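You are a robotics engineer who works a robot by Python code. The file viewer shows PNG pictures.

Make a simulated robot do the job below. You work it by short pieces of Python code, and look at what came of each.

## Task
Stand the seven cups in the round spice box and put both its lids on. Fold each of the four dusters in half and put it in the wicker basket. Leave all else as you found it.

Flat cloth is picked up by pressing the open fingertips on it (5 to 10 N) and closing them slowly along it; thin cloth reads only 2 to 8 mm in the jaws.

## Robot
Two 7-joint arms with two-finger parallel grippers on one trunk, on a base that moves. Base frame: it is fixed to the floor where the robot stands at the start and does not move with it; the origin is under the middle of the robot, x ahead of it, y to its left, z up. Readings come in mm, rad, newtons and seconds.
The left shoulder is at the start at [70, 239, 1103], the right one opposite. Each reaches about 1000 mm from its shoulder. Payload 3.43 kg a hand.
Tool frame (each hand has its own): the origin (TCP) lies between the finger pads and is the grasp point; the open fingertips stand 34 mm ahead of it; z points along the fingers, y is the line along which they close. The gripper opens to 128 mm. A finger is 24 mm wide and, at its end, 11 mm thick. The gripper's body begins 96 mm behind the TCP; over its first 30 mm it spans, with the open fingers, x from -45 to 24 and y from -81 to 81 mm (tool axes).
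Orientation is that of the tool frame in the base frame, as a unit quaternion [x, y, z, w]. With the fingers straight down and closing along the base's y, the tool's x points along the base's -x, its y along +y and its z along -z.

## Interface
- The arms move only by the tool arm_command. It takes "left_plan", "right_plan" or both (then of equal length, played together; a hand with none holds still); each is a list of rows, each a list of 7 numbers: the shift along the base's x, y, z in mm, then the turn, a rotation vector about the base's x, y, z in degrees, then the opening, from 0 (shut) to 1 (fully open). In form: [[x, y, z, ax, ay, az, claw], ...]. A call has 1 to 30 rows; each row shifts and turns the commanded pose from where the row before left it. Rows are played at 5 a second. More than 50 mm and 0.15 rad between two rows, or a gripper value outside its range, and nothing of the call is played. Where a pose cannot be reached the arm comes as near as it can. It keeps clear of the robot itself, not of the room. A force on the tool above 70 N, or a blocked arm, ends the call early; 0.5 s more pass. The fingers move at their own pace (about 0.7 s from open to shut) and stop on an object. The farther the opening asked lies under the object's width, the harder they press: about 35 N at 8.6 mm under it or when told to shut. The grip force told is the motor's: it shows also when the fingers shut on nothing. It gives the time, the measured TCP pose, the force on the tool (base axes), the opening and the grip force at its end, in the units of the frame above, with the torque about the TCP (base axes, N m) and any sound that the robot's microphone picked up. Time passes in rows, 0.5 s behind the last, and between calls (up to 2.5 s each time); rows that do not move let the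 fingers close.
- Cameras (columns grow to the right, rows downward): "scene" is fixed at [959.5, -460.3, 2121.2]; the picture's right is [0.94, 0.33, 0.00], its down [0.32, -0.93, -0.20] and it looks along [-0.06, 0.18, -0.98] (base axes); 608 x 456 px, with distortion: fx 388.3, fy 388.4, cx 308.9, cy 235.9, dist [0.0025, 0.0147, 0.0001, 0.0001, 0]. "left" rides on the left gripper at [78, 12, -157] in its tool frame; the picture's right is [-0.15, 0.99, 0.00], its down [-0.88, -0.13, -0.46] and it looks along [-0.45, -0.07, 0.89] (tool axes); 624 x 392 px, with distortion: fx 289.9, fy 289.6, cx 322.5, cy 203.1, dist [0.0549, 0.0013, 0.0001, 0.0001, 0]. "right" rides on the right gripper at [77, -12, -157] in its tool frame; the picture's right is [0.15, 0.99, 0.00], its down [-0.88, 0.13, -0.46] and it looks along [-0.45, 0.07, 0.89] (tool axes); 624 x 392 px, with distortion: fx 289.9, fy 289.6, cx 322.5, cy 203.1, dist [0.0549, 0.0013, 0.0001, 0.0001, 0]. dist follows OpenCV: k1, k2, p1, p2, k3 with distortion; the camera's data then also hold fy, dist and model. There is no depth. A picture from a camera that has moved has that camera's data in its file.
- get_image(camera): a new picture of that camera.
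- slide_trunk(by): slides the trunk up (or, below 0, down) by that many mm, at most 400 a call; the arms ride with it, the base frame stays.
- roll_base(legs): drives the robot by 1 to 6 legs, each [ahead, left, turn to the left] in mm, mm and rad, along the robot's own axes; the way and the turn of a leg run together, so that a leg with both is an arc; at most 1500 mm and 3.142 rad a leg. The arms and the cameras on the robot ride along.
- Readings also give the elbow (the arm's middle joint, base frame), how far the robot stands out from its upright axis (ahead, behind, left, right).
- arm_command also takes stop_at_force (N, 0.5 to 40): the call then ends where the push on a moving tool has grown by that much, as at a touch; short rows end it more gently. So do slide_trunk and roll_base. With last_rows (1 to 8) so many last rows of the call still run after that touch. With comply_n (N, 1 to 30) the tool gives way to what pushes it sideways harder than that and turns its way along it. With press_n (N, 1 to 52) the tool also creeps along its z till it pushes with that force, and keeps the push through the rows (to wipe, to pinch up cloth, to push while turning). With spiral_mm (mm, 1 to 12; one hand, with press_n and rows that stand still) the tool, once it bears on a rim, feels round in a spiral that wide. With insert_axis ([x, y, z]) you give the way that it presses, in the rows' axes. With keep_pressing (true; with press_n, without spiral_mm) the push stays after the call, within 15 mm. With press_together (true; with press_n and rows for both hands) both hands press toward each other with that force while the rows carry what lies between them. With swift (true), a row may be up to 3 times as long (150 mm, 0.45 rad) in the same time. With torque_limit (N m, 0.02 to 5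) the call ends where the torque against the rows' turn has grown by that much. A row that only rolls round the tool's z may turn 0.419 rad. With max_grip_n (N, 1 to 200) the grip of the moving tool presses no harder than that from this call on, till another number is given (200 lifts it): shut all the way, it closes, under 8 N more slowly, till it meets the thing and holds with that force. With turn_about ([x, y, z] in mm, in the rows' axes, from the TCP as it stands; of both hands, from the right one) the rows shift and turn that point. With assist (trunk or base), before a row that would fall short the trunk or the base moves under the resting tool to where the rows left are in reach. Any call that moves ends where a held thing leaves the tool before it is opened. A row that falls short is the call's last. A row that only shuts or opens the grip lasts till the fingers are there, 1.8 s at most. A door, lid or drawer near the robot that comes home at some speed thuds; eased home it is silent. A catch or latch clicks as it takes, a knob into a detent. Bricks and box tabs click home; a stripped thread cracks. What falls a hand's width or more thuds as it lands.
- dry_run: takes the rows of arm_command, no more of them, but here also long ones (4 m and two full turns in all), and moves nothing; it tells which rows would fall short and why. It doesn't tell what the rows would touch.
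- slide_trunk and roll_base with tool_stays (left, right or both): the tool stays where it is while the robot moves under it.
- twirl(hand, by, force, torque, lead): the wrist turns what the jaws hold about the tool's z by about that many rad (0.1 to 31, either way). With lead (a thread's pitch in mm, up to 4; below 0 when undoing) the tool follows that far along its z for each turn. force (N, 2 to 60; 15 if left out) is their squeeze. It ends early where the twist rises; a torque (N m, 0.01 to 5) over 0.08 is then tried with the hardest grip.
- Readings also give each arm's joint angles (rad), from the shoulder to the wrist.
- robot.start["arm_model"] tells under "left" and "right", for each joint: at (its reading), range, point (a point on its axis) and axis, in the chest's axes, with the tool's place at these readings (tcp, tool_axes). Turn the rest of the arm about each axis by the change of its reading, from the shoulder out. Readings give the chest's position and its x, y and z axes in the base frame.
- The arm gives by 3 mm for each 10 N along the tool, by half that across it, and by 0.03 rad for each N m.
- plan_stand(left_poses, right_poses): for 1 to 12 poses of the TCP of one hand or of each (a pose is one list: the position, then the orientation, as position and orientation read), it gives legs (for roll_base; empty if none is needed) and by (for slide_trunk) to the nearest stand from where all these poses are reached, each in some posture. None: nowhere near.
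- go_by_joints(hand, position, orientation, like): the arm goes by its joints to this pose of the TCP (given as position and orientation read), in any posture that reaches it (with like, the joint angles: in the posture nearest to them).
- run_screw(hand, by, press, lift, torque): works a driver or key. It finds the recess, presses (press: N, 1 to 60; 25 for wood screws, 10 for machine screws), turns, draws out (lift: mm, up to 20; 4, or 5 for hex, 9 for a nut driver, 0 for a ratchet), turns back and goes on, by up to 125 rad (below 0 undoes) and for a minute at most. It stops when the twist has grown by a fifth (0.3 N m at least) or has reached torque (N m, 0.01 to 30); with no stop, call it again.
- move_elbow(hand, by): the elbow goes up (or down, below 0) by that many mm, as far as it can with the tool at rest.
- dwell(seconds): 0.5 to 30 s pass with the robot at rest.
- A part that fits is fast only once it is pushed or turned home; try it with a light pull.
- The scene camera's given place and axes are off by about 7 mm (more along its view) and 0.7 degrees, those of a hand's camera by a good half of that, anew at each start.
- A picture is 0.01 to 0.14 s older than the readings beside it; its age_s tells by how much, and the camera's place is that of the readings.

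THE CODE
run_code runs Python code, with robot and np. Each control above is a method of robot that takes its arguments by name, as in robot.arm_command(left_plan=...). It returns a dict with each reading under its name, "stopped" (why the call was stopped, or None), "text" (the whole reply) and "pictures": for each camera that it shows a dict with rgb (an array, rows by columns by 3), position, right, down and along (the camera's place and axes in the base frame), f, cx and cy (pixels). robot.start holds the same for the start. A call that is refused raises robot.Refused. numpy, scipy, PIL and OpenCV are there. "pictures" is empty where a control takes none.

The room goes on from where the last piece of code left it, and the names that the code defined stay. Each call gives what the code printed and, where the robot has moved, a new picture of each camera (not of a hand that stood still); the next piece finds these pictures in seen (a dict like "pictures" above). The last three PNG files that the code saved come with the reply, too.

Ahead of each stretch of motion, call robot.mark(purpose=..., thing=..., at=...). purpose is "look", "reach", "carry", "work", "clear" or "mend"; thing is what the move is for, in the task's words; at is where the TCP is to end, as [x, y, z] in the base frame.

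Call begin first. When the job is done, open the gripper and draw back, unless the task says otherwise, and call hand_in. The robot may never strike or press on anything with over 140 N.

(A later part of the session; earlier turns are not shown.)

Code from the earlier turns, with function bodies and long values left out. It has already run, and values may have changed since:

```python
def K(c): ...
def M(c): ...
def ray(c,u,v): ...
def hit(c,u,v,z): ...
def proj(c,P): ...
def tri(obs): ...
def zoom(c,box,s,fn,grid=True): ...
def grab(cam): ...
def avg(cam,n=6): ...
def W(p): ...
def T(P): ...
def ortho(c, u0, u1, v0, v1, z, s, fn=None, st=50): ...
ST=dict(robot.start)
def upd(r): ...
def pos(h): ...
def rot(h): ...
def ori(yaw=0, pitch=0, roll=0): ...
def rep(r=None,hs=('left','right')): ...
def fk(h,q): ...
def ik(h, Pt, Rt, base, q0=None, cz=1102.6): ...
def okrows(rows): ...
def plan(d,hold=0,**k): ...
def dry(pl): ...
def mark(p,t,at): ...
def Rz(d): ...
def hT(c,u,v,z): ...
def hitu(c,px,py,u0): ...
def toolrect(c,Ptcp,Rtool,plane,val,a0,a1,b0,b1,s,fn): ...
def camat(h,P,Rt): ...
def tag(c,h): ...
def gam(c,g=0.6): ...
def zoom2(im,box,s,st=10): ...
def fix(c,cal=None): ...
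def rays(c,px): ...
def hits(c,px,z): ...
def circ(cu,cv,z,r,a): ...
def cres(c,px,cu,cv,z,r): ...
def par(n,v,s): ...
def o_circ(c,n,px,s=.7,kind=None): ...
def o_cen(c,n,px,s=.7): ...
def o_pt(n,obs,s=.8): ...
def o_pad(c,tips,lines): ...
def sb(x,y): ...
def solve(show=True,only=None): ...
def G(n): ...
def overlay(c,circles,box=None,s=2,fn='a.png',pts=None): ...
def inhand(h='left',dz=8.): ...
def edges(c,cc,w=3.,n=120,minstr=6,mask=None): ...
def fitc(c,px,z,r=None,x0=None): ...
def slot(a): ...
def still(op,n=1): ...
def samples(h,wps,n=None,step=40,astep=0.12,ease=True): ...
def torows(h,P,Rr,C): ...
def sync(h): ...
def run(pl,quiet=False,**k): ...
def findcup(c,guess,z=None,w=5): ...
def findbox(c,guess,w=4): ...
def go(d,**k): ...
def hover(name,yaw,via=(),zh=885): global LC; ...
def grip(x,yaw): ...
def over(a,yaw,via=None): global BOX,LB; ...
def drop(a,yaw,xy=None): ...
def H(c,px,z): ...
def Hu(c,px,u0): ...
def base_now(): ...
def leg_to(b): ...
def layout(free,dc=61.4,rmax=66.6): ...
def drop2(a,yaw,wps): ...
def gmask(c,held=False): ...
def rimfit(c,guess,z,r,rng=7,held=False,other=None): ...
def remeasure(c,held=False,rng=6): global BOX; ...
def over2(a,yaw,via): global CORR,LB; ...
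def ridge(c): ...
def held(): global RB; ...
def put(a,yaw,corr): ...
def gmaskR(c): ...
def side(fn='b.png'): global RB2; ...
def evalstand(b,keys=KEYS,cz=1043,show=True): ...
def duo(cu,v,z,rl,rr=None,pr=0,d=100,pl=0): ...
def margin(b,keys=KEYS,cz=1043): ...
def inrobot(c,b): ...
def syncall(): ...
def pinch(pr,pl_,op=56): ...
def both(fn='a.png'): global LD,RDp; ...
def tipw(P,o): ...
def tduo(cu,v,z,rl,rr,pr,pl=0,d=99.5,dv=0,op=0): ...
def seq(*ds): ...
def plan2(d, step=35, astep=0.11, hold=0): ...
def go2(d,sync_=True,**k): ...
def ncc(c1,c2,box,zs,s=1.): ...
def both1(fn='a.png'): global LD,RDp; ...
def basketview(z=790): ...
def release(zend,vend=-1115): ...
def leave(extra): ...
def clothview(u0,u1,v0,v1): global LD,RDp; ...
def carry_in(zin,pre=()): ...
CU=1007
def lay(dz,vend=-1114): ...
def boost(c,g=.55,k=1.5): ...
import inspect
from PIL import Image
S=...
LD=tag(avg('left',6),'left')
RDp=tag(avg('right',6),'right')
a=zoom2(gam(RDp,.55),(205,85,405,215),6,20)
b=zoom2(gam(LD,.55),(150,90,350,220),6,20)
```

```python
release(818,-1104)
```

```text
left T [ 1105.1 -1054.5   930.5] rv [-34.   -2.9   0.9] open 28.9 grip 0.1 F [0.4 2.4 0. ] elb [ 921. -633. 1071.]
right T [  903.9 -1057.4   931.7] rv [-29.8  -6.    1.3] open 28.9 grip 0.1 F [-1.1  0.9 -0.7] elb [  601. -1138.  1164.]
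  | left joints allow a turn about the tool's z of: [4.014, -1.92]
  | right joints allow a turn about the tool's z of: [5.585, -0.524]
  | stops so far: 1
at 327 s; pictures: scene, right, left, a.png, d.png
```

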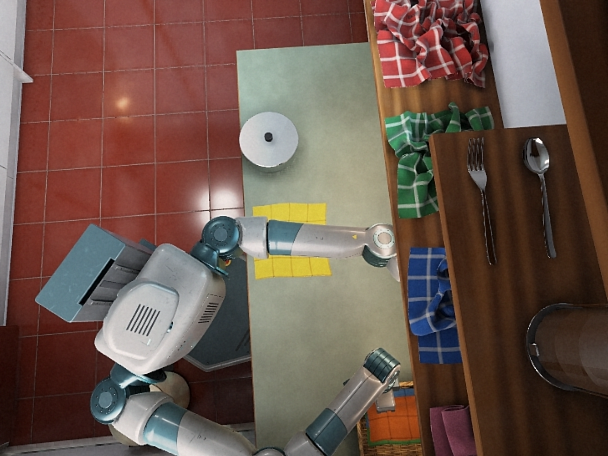

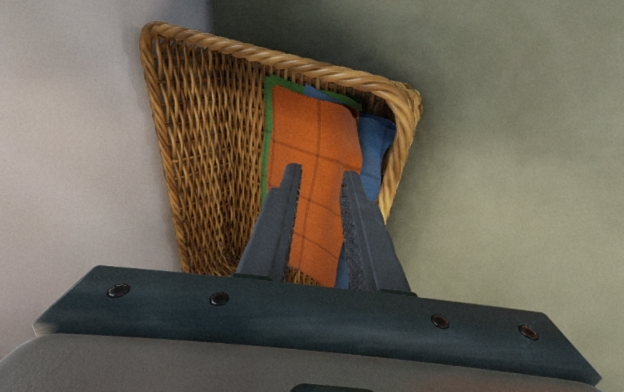

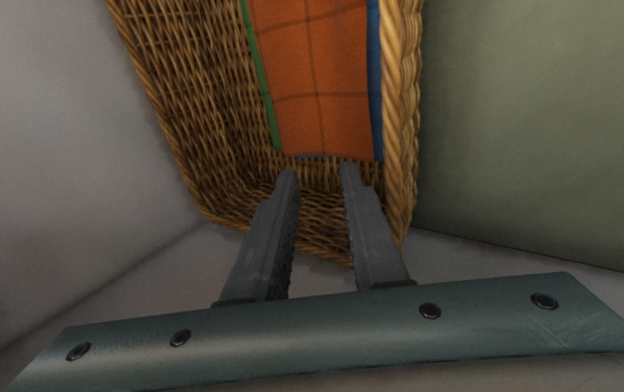

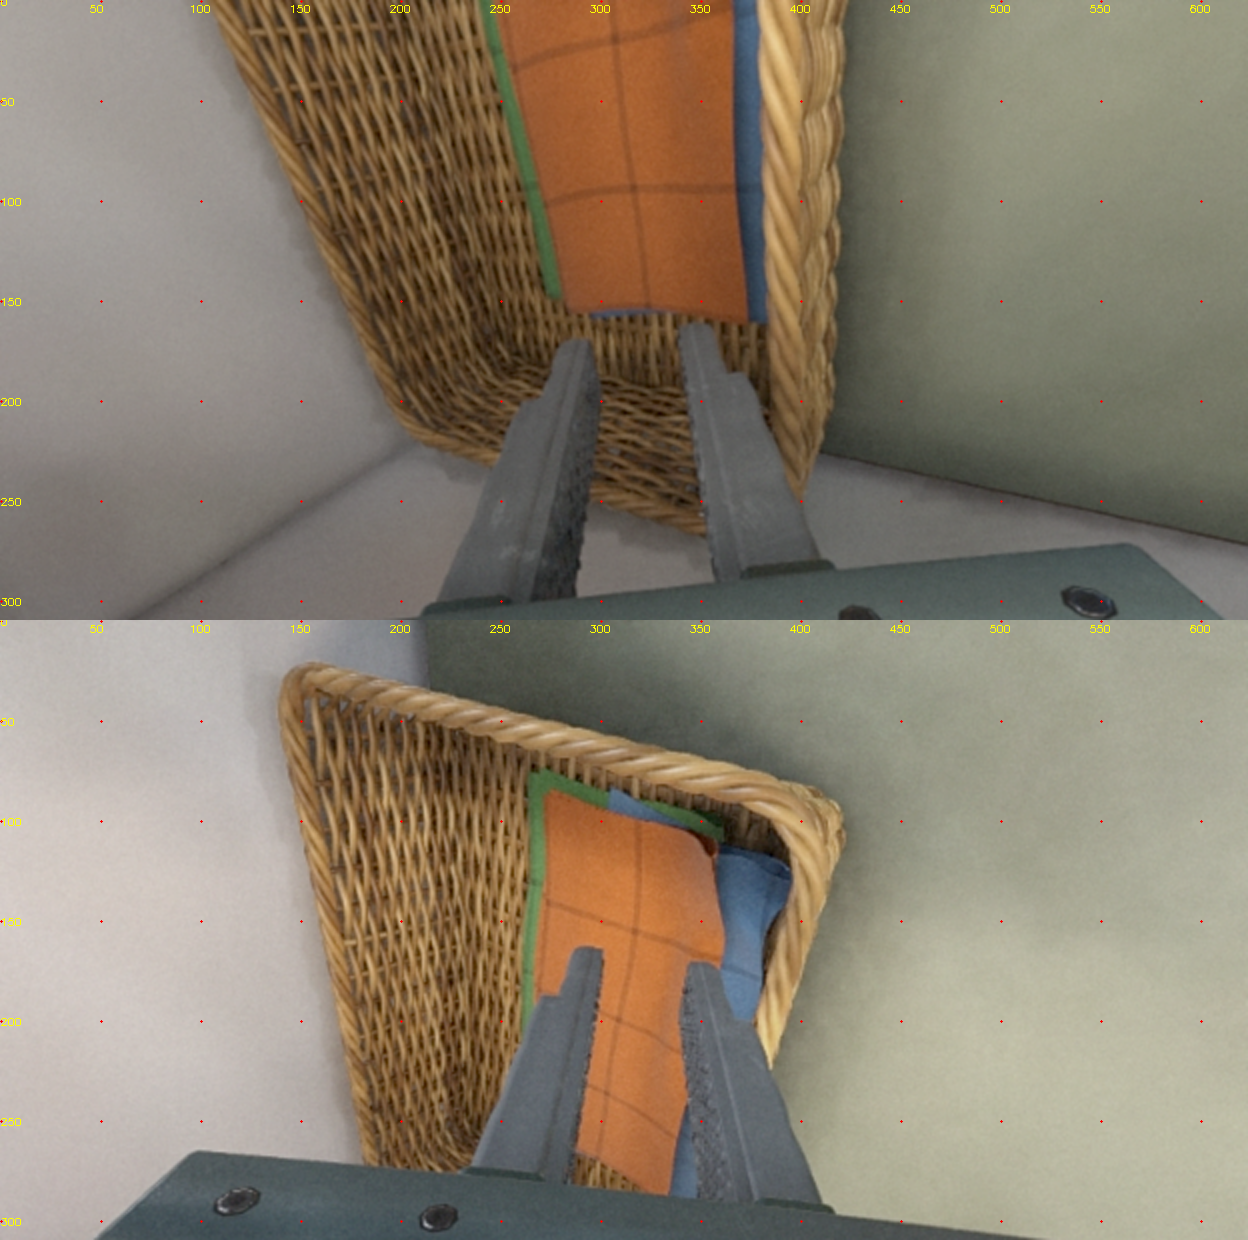

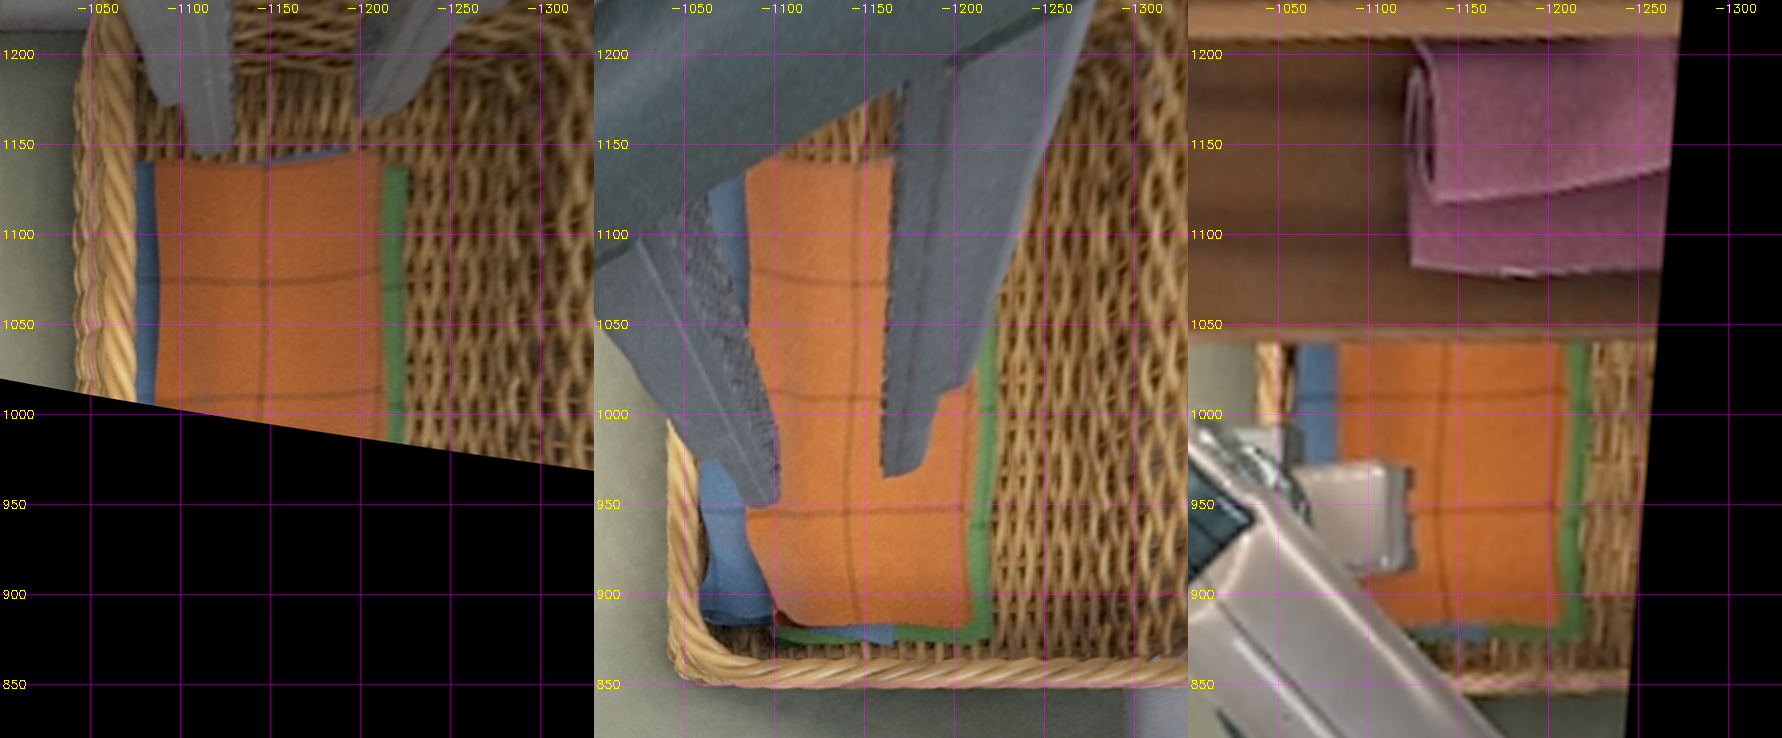

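```python
A=leave([tduo(930,-945,905,-30,-12,9,d=100,op=48),tduo(745,-868,875,-8,-2,2,d=100,dv=3,op=56),tduo(676,-847,820,0,0,0,d=100,dv=2.5,op=56)])
mark('reach','yellow duster',(774,-550,854))
r=go2(A,step=34,quiet=True)
PA2=(302,-437,-0.614)
lg=leg_to(PA2);print(lg)
r=robot.roll_base(legs=[lg]);upd(r);rep(r);syncall();print(base_now())
clothview(520,830,-700,-390)
```

```text
[-173.59612484754743, 243.20332383301027, -0.0003569672773439114]
left T [ 772.7 -553.   855.1] rv [ 0.1 -0.   0.1] open 56.4 grip 0.0 F [-0.4  0.7 -0.6] elb [ 919. -250. 1093.]
right T [ 572.4 -548.5  855.2] rv [0.1 0.1 0.2] open 54.9 grip 0.0 F [-0.4 -0.  -0.1] elb [ 590. -886. 1099.]
  | stops so far: 1
[ 299.00261084 -438.89904159   -0.60964303]
at 333 s; pictures: scene, right, left, d.png
```

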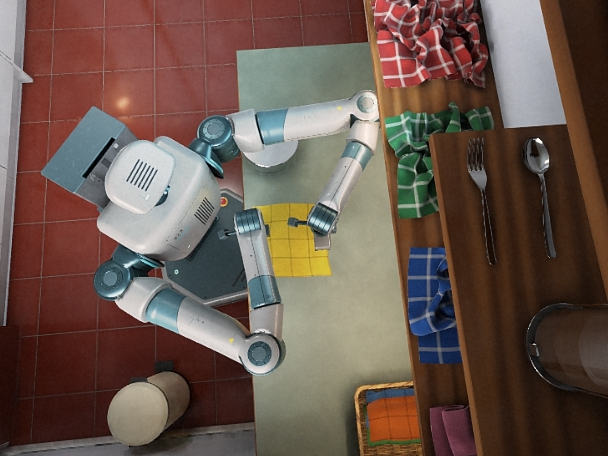

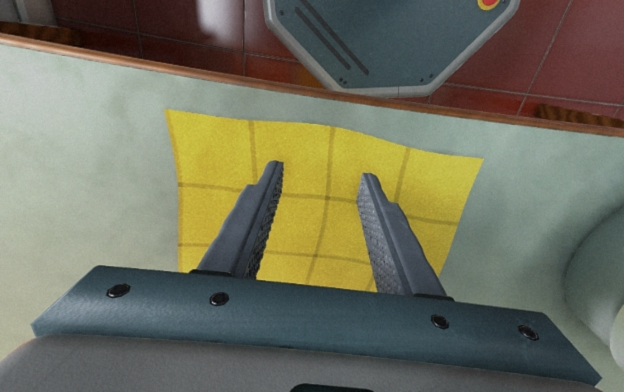

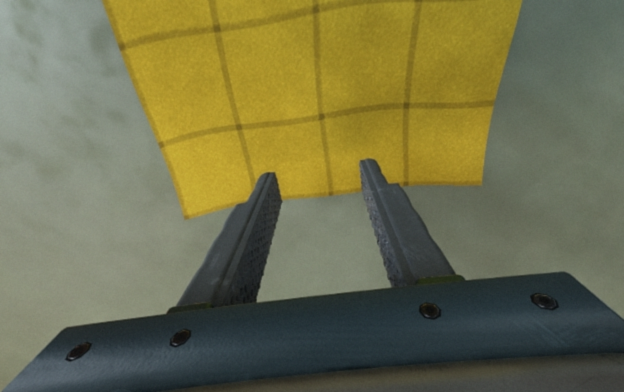

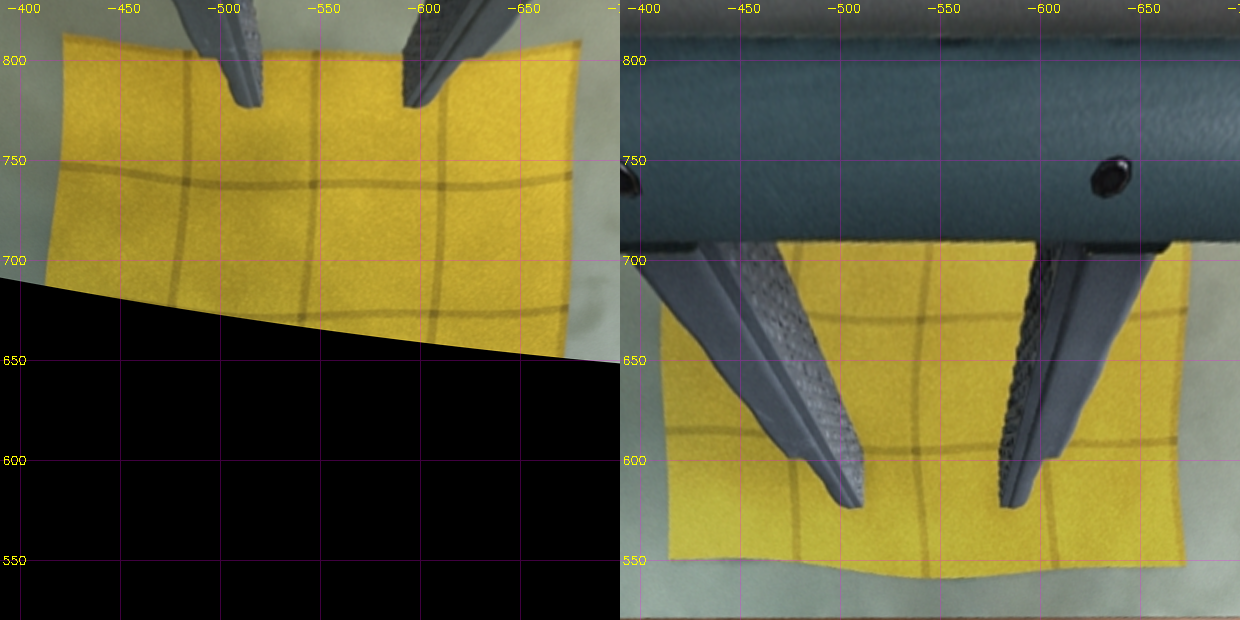

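```python
mark('reach','yellow duster',(773.5,-550,813))
r=pinch((573.5,-545),(773.5,-550))
both1()
L=seq(tduo(673.5,-547.5,835,0,0,0,dv=2.8,d=99.8),tduo(677,-548,870,-12,-1,3,dv=2.8),tduo(698,-552,900,-26,-3,8,dv=2.5),tduo(768,-562,915,-37,-5,12,dv=2.5),tduo(888,-578,924,-42,-7,13,pl=1,dv=2),tduo(983,-600,928,-43,-9,13,pl=2,dv=2))
b=base_now()
for h in('left','right'):
    q=ST[h+'_joint angles']
    for w in L[h]:
        e,q,el=ik(h,w[0],w[1],b,q,1056);wr=w[0]-236*T(w[1].apply([0,0,1.]));print(h,np.round(w[0]),e,el,wr.round())
syncall();pl=plan2(L,step=22);print(len(pl['left_plan']),robot.dry_run(**pl)['text'])
```

```text
left T [ 772.9 -550.1  815.1] rv [-0.  -0.2  0.2] open 1.9 grip 34.9 F [-0.6  0.6  5.6] elb [ 920. -247. 1067.]
right T [ 573.5 -544.9  815.1] rv [ 0.2 -0.  -0. ] open 1.9 grip 35.2 F [-0.1  1.3  7.5] elb [ 594. -882. 1067.]
  | left joints allow a turn about the tool's z of: [5.061, -0.873]
  | right joints allow a turn about the tool's z of: [4.363, -1.571]
  | stops so far: 1
left [ 773. -550.  869.] 0.0 [ 916. -244. 1097.] [ 773. -550. 1105.]
left [ 776. -544.  903.] 0.0 [ 907. -184. 1100.] [ 776. -495. 1134.]
left [ 798. -540.  931.] 0.0 [ 885. -114. 1088.] [ 798. -436. 1143.]
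left [ 868. -544.  942.] 0.0 [ 864.  -69. 1070.] [ 868. -402. 1131.]
left [ 987. -557.  949.] 0.0 [ 873.  -86. 1058.] [ 983. -399. 1125.]
left [1081. -579.  953.] 0.0 [ 896. -139. 1055.] [1073. -418. 1125.]
right [ 574. -545.  869.] 0.0 [ 587. -883. 1106.] [ 574. -545. 1105.]
right [ 576. -545.  904.] 0.0 [ 584. -878. 1138.] [ 563. -540. 1140.]
right [ 594. -548.  934.] 0.0 [ 578. -873. 1168.] [ 561. -536. 1167.]
right [ 661. -557.  948.] 0.0 [ 576. -873. 1175.] [ 612. -536. 1178.]
right [ 781. -572.  957.] 0.0 [ 589. -852. 1170.] [ 728. -544. 1185.]
right [ 876. -593.  961.] 0.0 [ 606. -815. 1164.] [ 823. -557. 1188.]
22 every row is in reach
at 338 s; pictures: scene, right, left, a.png
```

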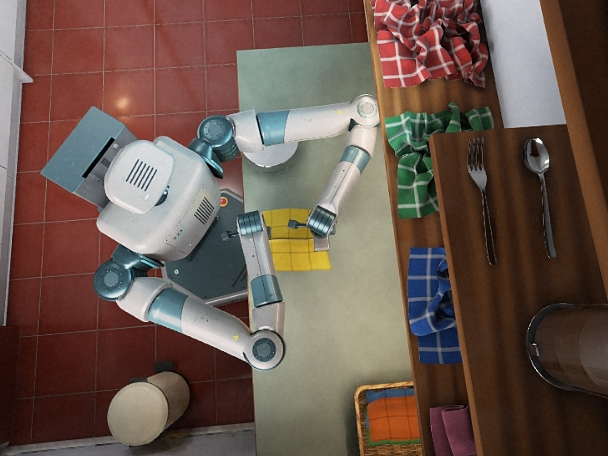

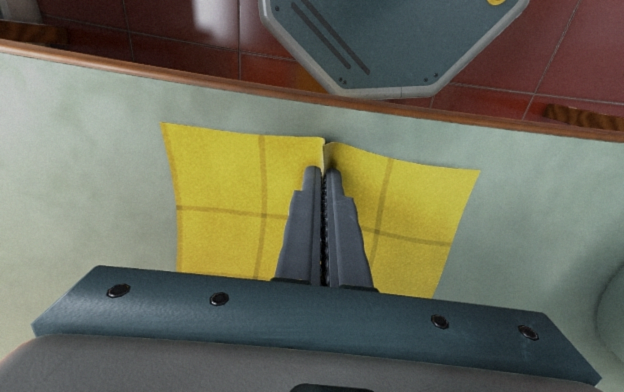

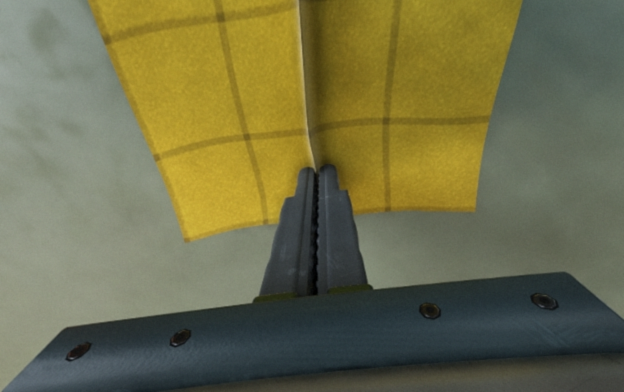

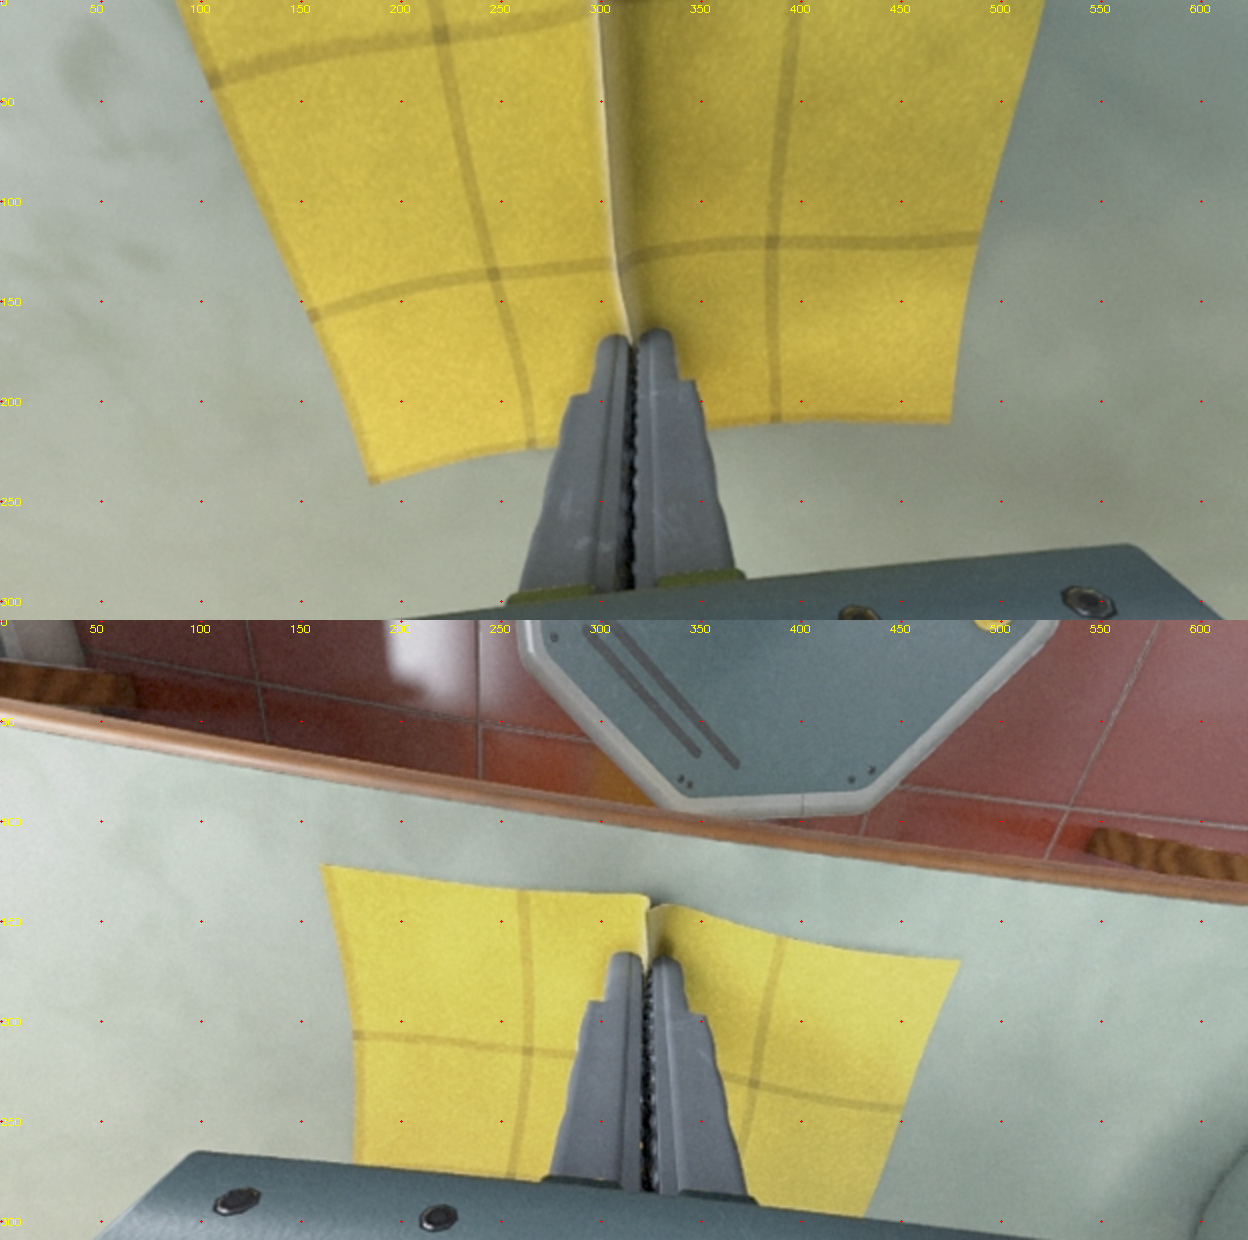

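```python
mark('work','yellow duster',L['left'][-1][0])
r=go2(L,step=22)
assert 1.2<ST['left_opening']<5 and 1.2<ST['right_opening']<5 if 'left_opening' in ST else True
mark('carry','yellow duster',L['left'][-1][0]+np.array([5,-297,0]))
lg=leg_to((304,-736,-0.614));print(lg)
r=robot.roll_base(legs=[lg]);upd(r);rep(r);syncall();print(base_now())
both1()
```

```text
left T [1081.4 -579.1  950.1] rv [-42.9  -2.    0.5] open 1.9 grip 35.2 F [-1.   2.3  0.3] elb [ 896. -136. 1055.]
right T [ 875.6 -593.3  958.1] rv [ -9.2 -12.7   0.9] open 1.9 grip 35.5 F [ 0.1  0.5 -0.5] elb [ 609. -820. 1161.]
  | left joints allow a turn about the tool's z of: [4.014, -1.92]
  | right joints allow a turn about the tool's z of: [5.236, -0.698]
  | stops so far: 1
[175.09173982731008, -240.2409270857572, -0.002356967277343913]
left T [1085.8 -875.1  949.6] rv [-43.   -1.8   0.4] open 1.9 grip 35.0 F [-0.6  2.4  0.6] elb [ 901. -432. 1054.]
right T [ 880.4 -888.8  958.3] rv [ -9.2 -12.6   0.7] open 1.9 grip 34.4 F [0.6 0.2 0.2] elb [  613. -1114.  1161.]
  | stops so far: 1
[ 3.01493060e+02 -7.36498870e+02 -6.13643033e-01]
at 346 s; pictures: scene, right, left, a.png
```

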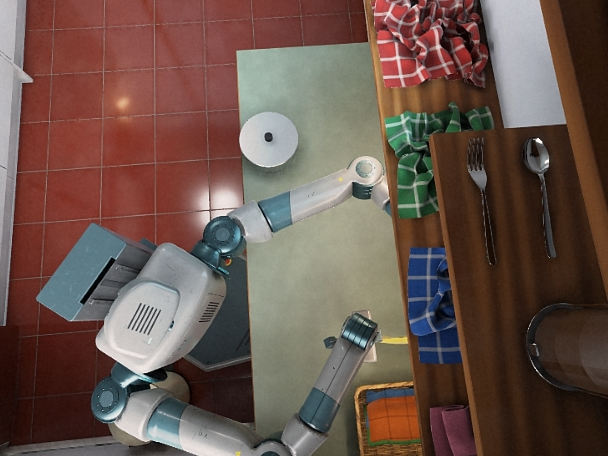

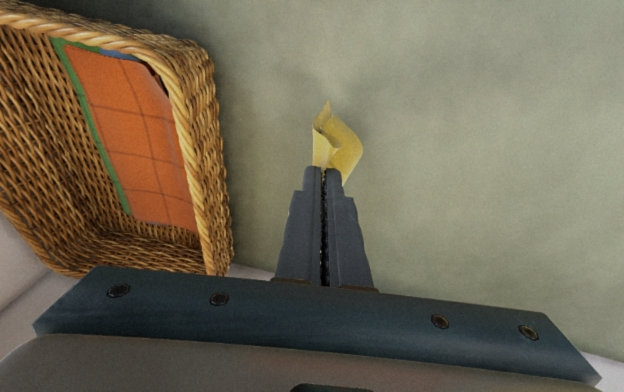

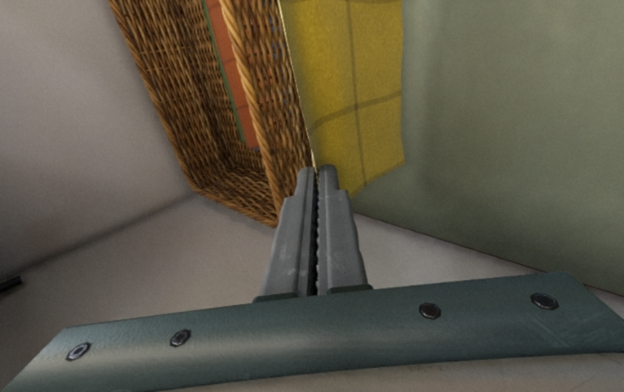

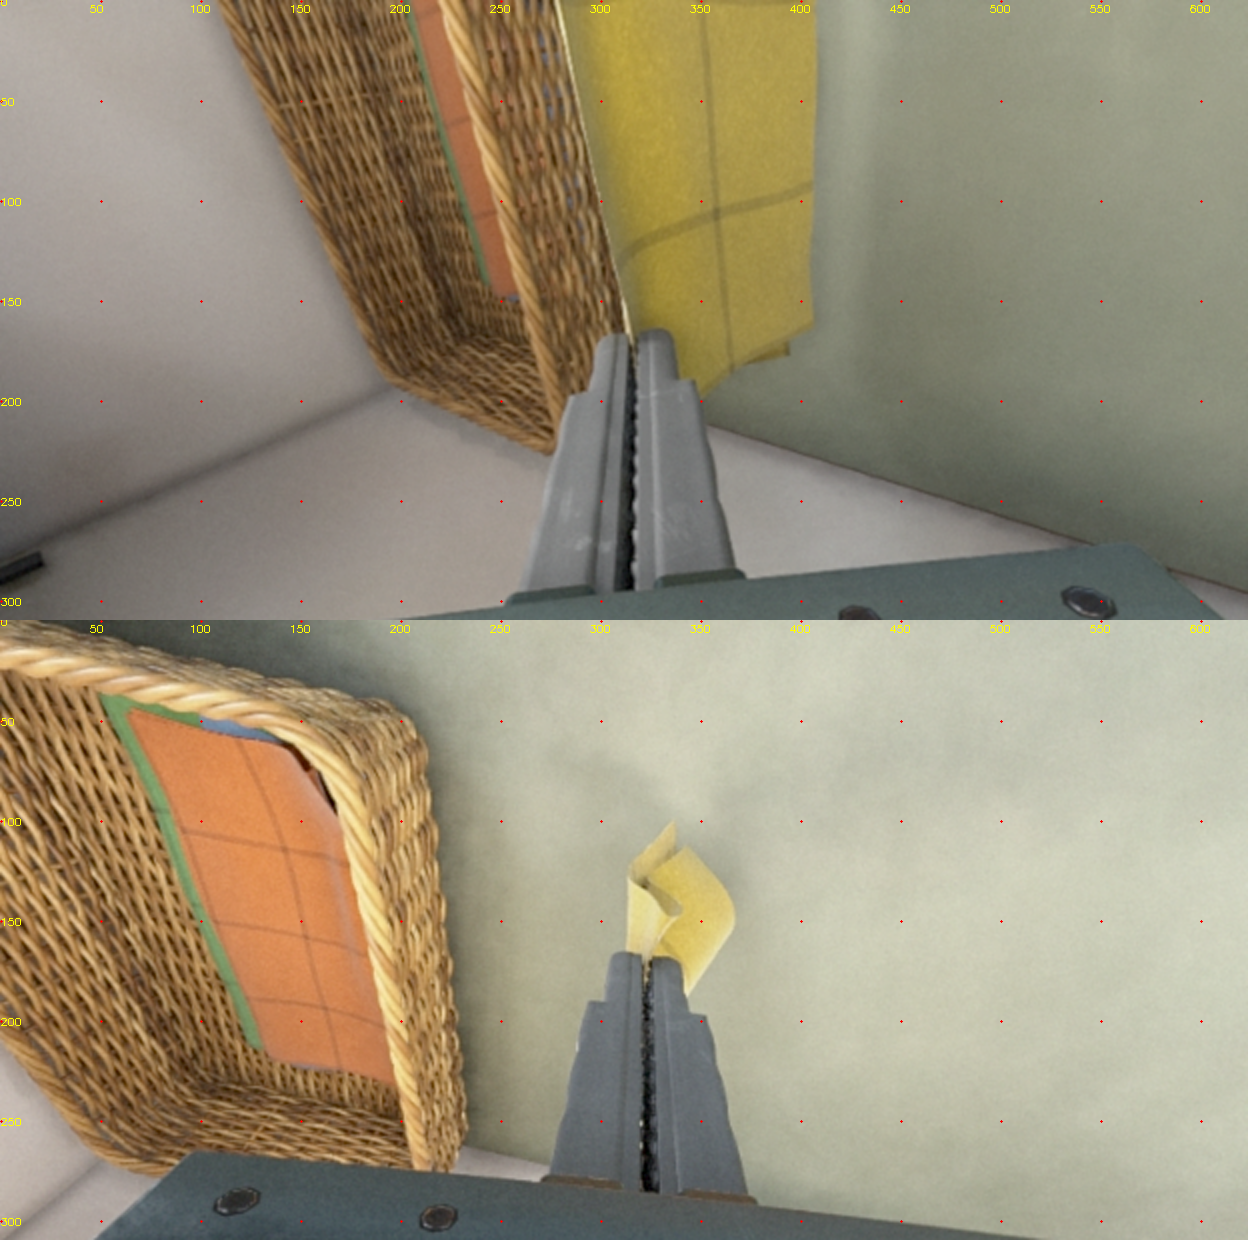

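```python
END=tduo(CU,-1106,823,-24,-24,0,pl=3,d=100);mark('carry','yellow duster',END['left'][0])
C=seq(tduo(CU-4,-965,931,-43,-15,13,pl=3,dv=1),tduo(CU,-1060,933,-43.5,-27,13,pl=5),tduo(CU,-1150,932,-44,-36,8,pl=6),tduo(CU,-1215,929,-45,-42,1,pl=7,d=100),tduo(CU,-1248,920,-46,-44,0,pl=7,d=100))
r=go2(C,step=24)
both1()
```

```text
left T [ 1102.9 -1224.7   942.9] rv [-45.9  -7.2   3. ] open 1.9 grip 35.1 F [0.1 2.9 0.7] elb [ 879. -776. 1067.]
right T [  907.3 -1225.    944.4] rv [-44.1   0.1   0.1] open 1.9 grip 35.2 F [-0.5  1.3 -0.7] elb [  586. -1170.  1158.]
  | left joints allow a turn about the tool's z of: [4.014, -1.92]
  | right joints allow a turn about the tool's z of: [5.76, -0.175]
  | stops so far: 1
at 350 s; pictures: scene, right, left, a.png
```

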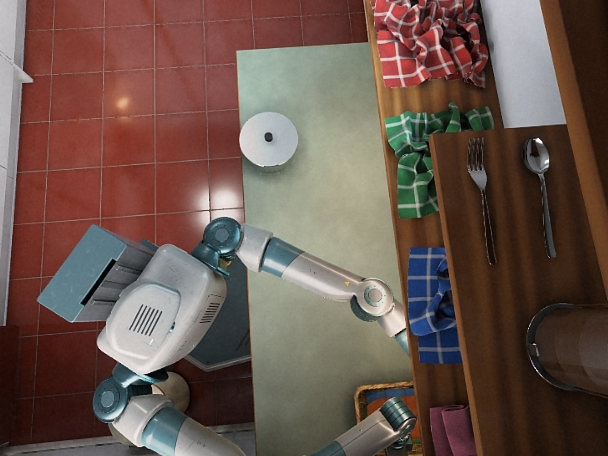

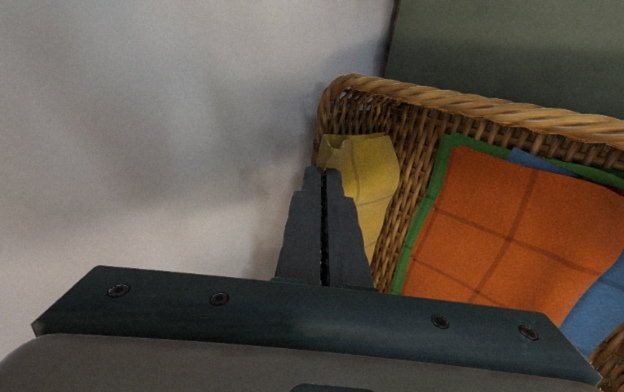

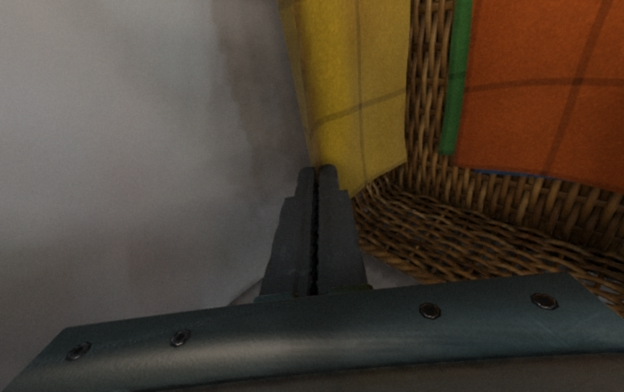

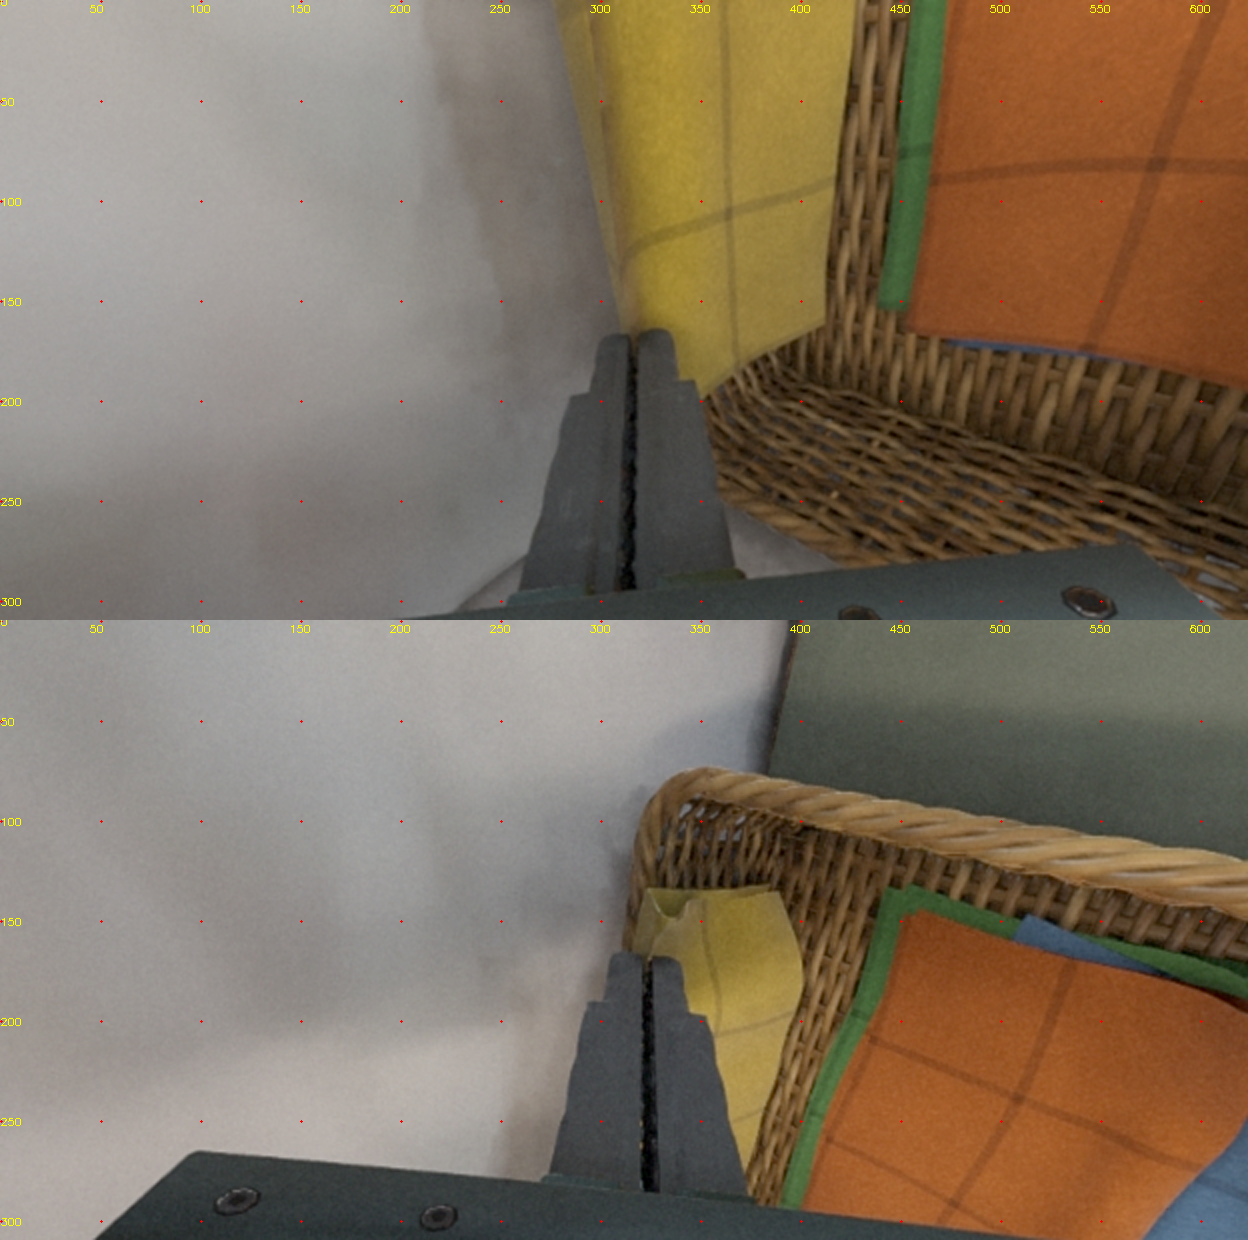

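```python
S=seq(tduo(CU,-1228,899,-44,-42,0,pl=6,d=100),tduo(CU,-1196,882,-40,-38,0,pl=5,d=100),tduo(CU,-1150,859,-32,-31,0,pl=4,d=100),tduo(CU,-1104,824,-24,-24,0,pl=3,d=100))
r=go2(S,step=9)
LD=tag(avg('left',4),'left');RDp=tag(avg('right',4),'right')
a=zoom2(gam(RDp,.55),(205,75,405,215),6,20);b=zoom2(gam(LD,.55),(150,80,350,220),6,20)
Image.fromarray(np.vstack([a,b])).save('a.png')
basketview(800)
```

```text
left T [ 1105.1 -1090.2   855.9] rv [-23.8  -2.4   0.6] open 1.9 grip 34.8 F [-0.2  1.1  0.3] elb [ 907. -708. 1056.]
right T [  906.4 -1090.3   854.6] rv [-23.8  -0.3  -0. ] open 1.9 grip 35.5 F [-0.4  0.2 -0.4] elb [  605. -1155.  1106.]
  | left joints allow a turn about the tool's z of: [4.014, -1.92]
  | right joints allow a turn about the tool's z of: [5.585, -0.349]
  | stops so far: 1
at 356 s; pictures: scene, right, left, a.png, d.png
```

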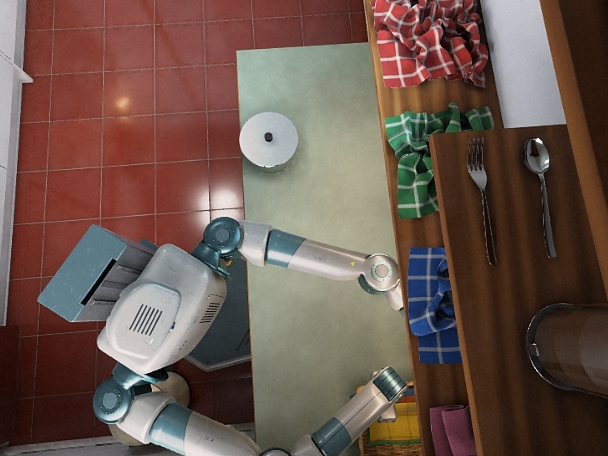

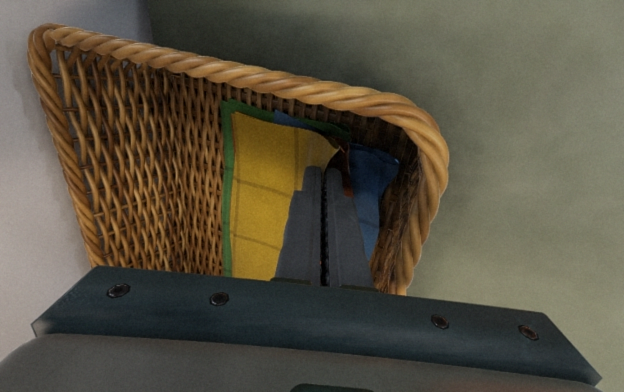

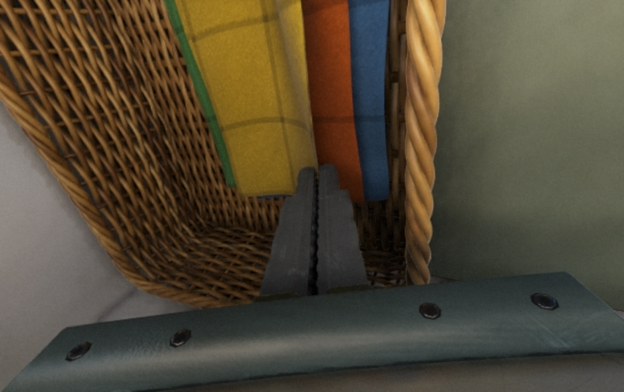

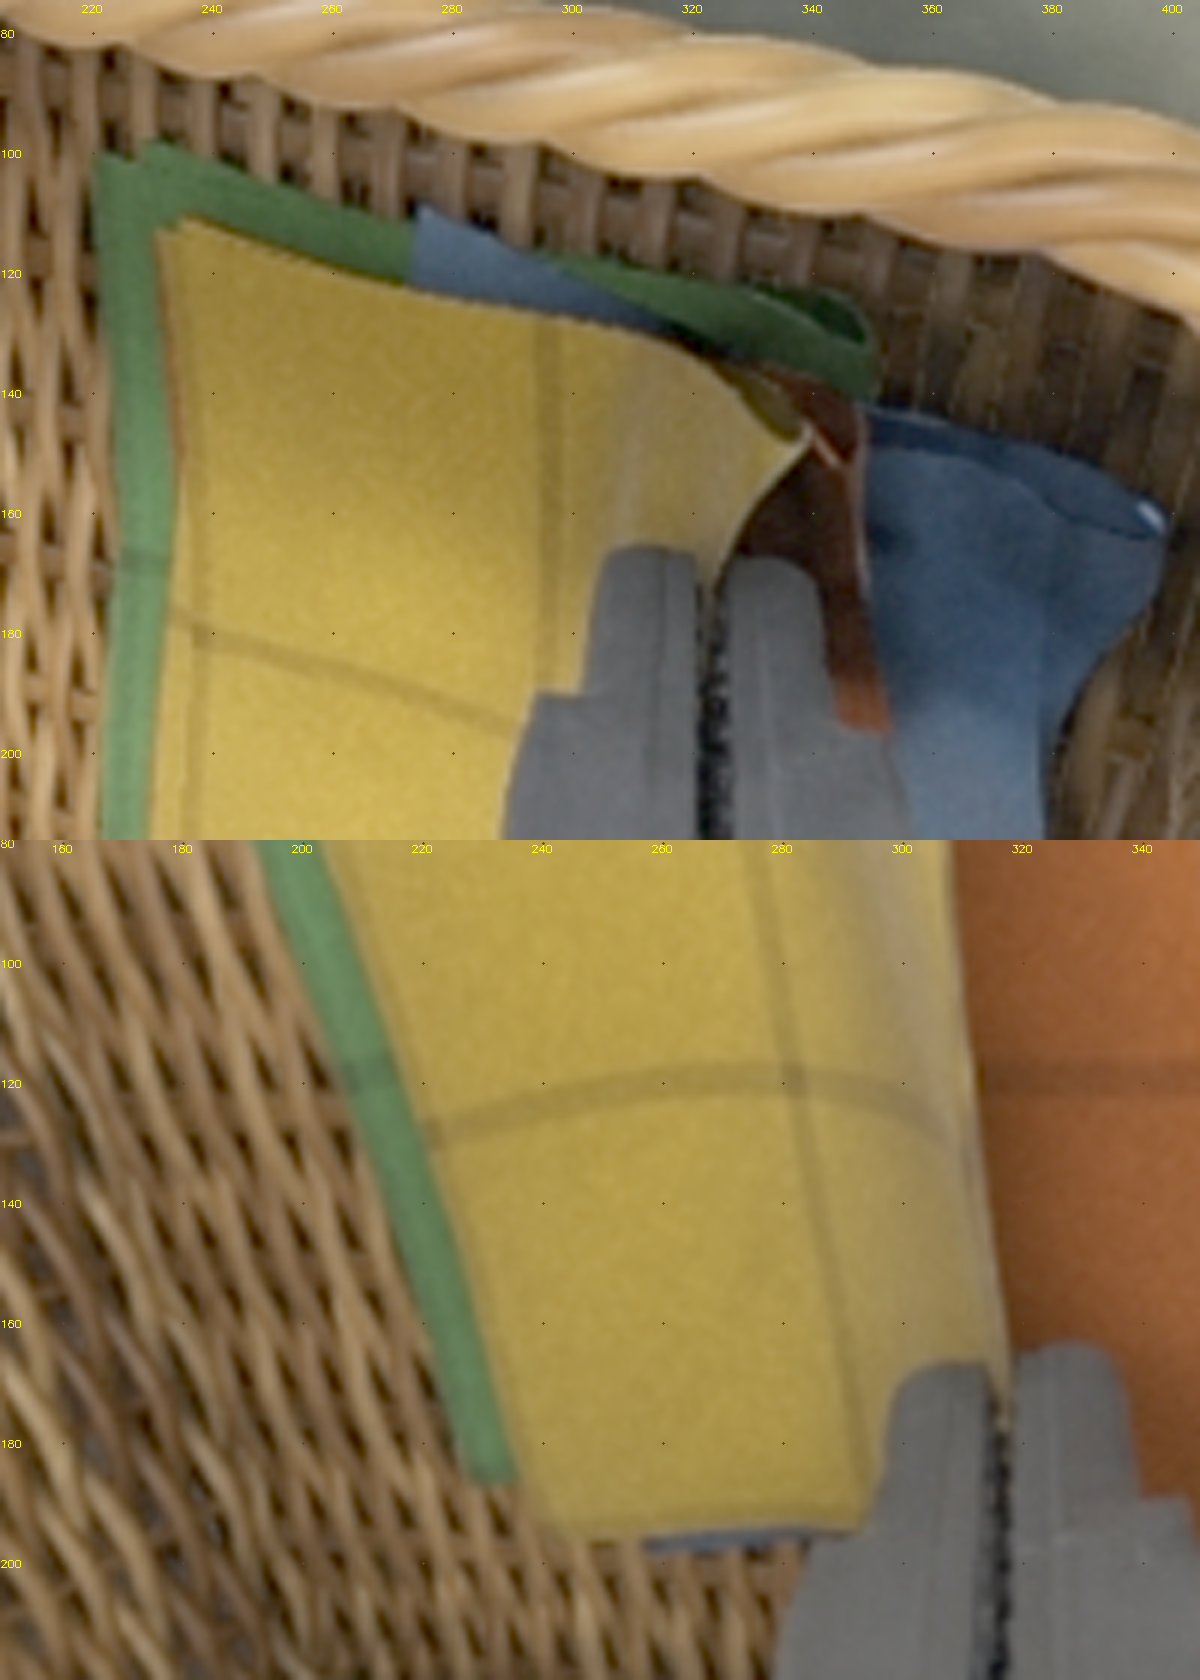

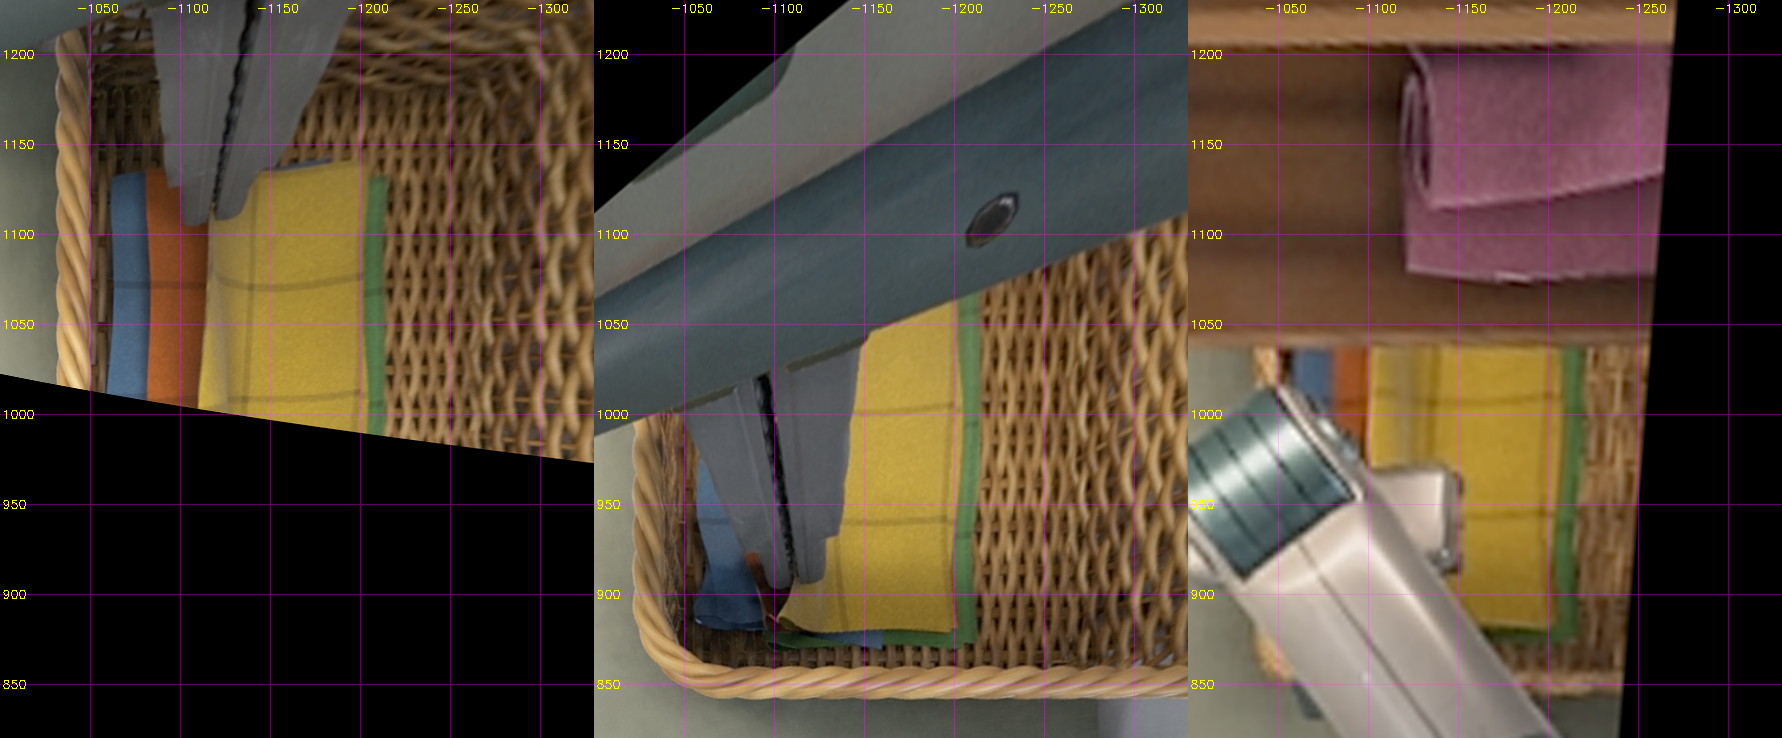

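```python
release(824,-1104)
LD=tag(avg('left',4),'left');RDp=tag(avg('right',4),'right')
a=zoom2(gam(RDp,.55),(240,55,420,205),6,20);b=zoom2(gam(LD,.55),(230,30,410,180),6,20)
Image.fromarray(np.vstack([a,b])).save('a.png')
```

```text
left T [ 1105.3 -1054.3   931.2] rv [-33.9  -3.1   0.8] open 28.9 grip 0.0 F [-0.1  1.9  0.3] elb [ 924. -629. 1073.]
right T [  904.3 -1057.6   931.8] rv [-30.1  -5.8   1.3] open 28.9 grip 0.0 F [-0.9  1.3 -0.9] elb [  602. -1138.  1161.]
  | left joints allow a turn about the tool's z of: [4.014, -1.92]
  | right joints allow a turn about the tool's z of: [5.585, -0.524]
  | stops so far: 1
at 359 s; pictures: scene, right, left, d.png, a.png
```

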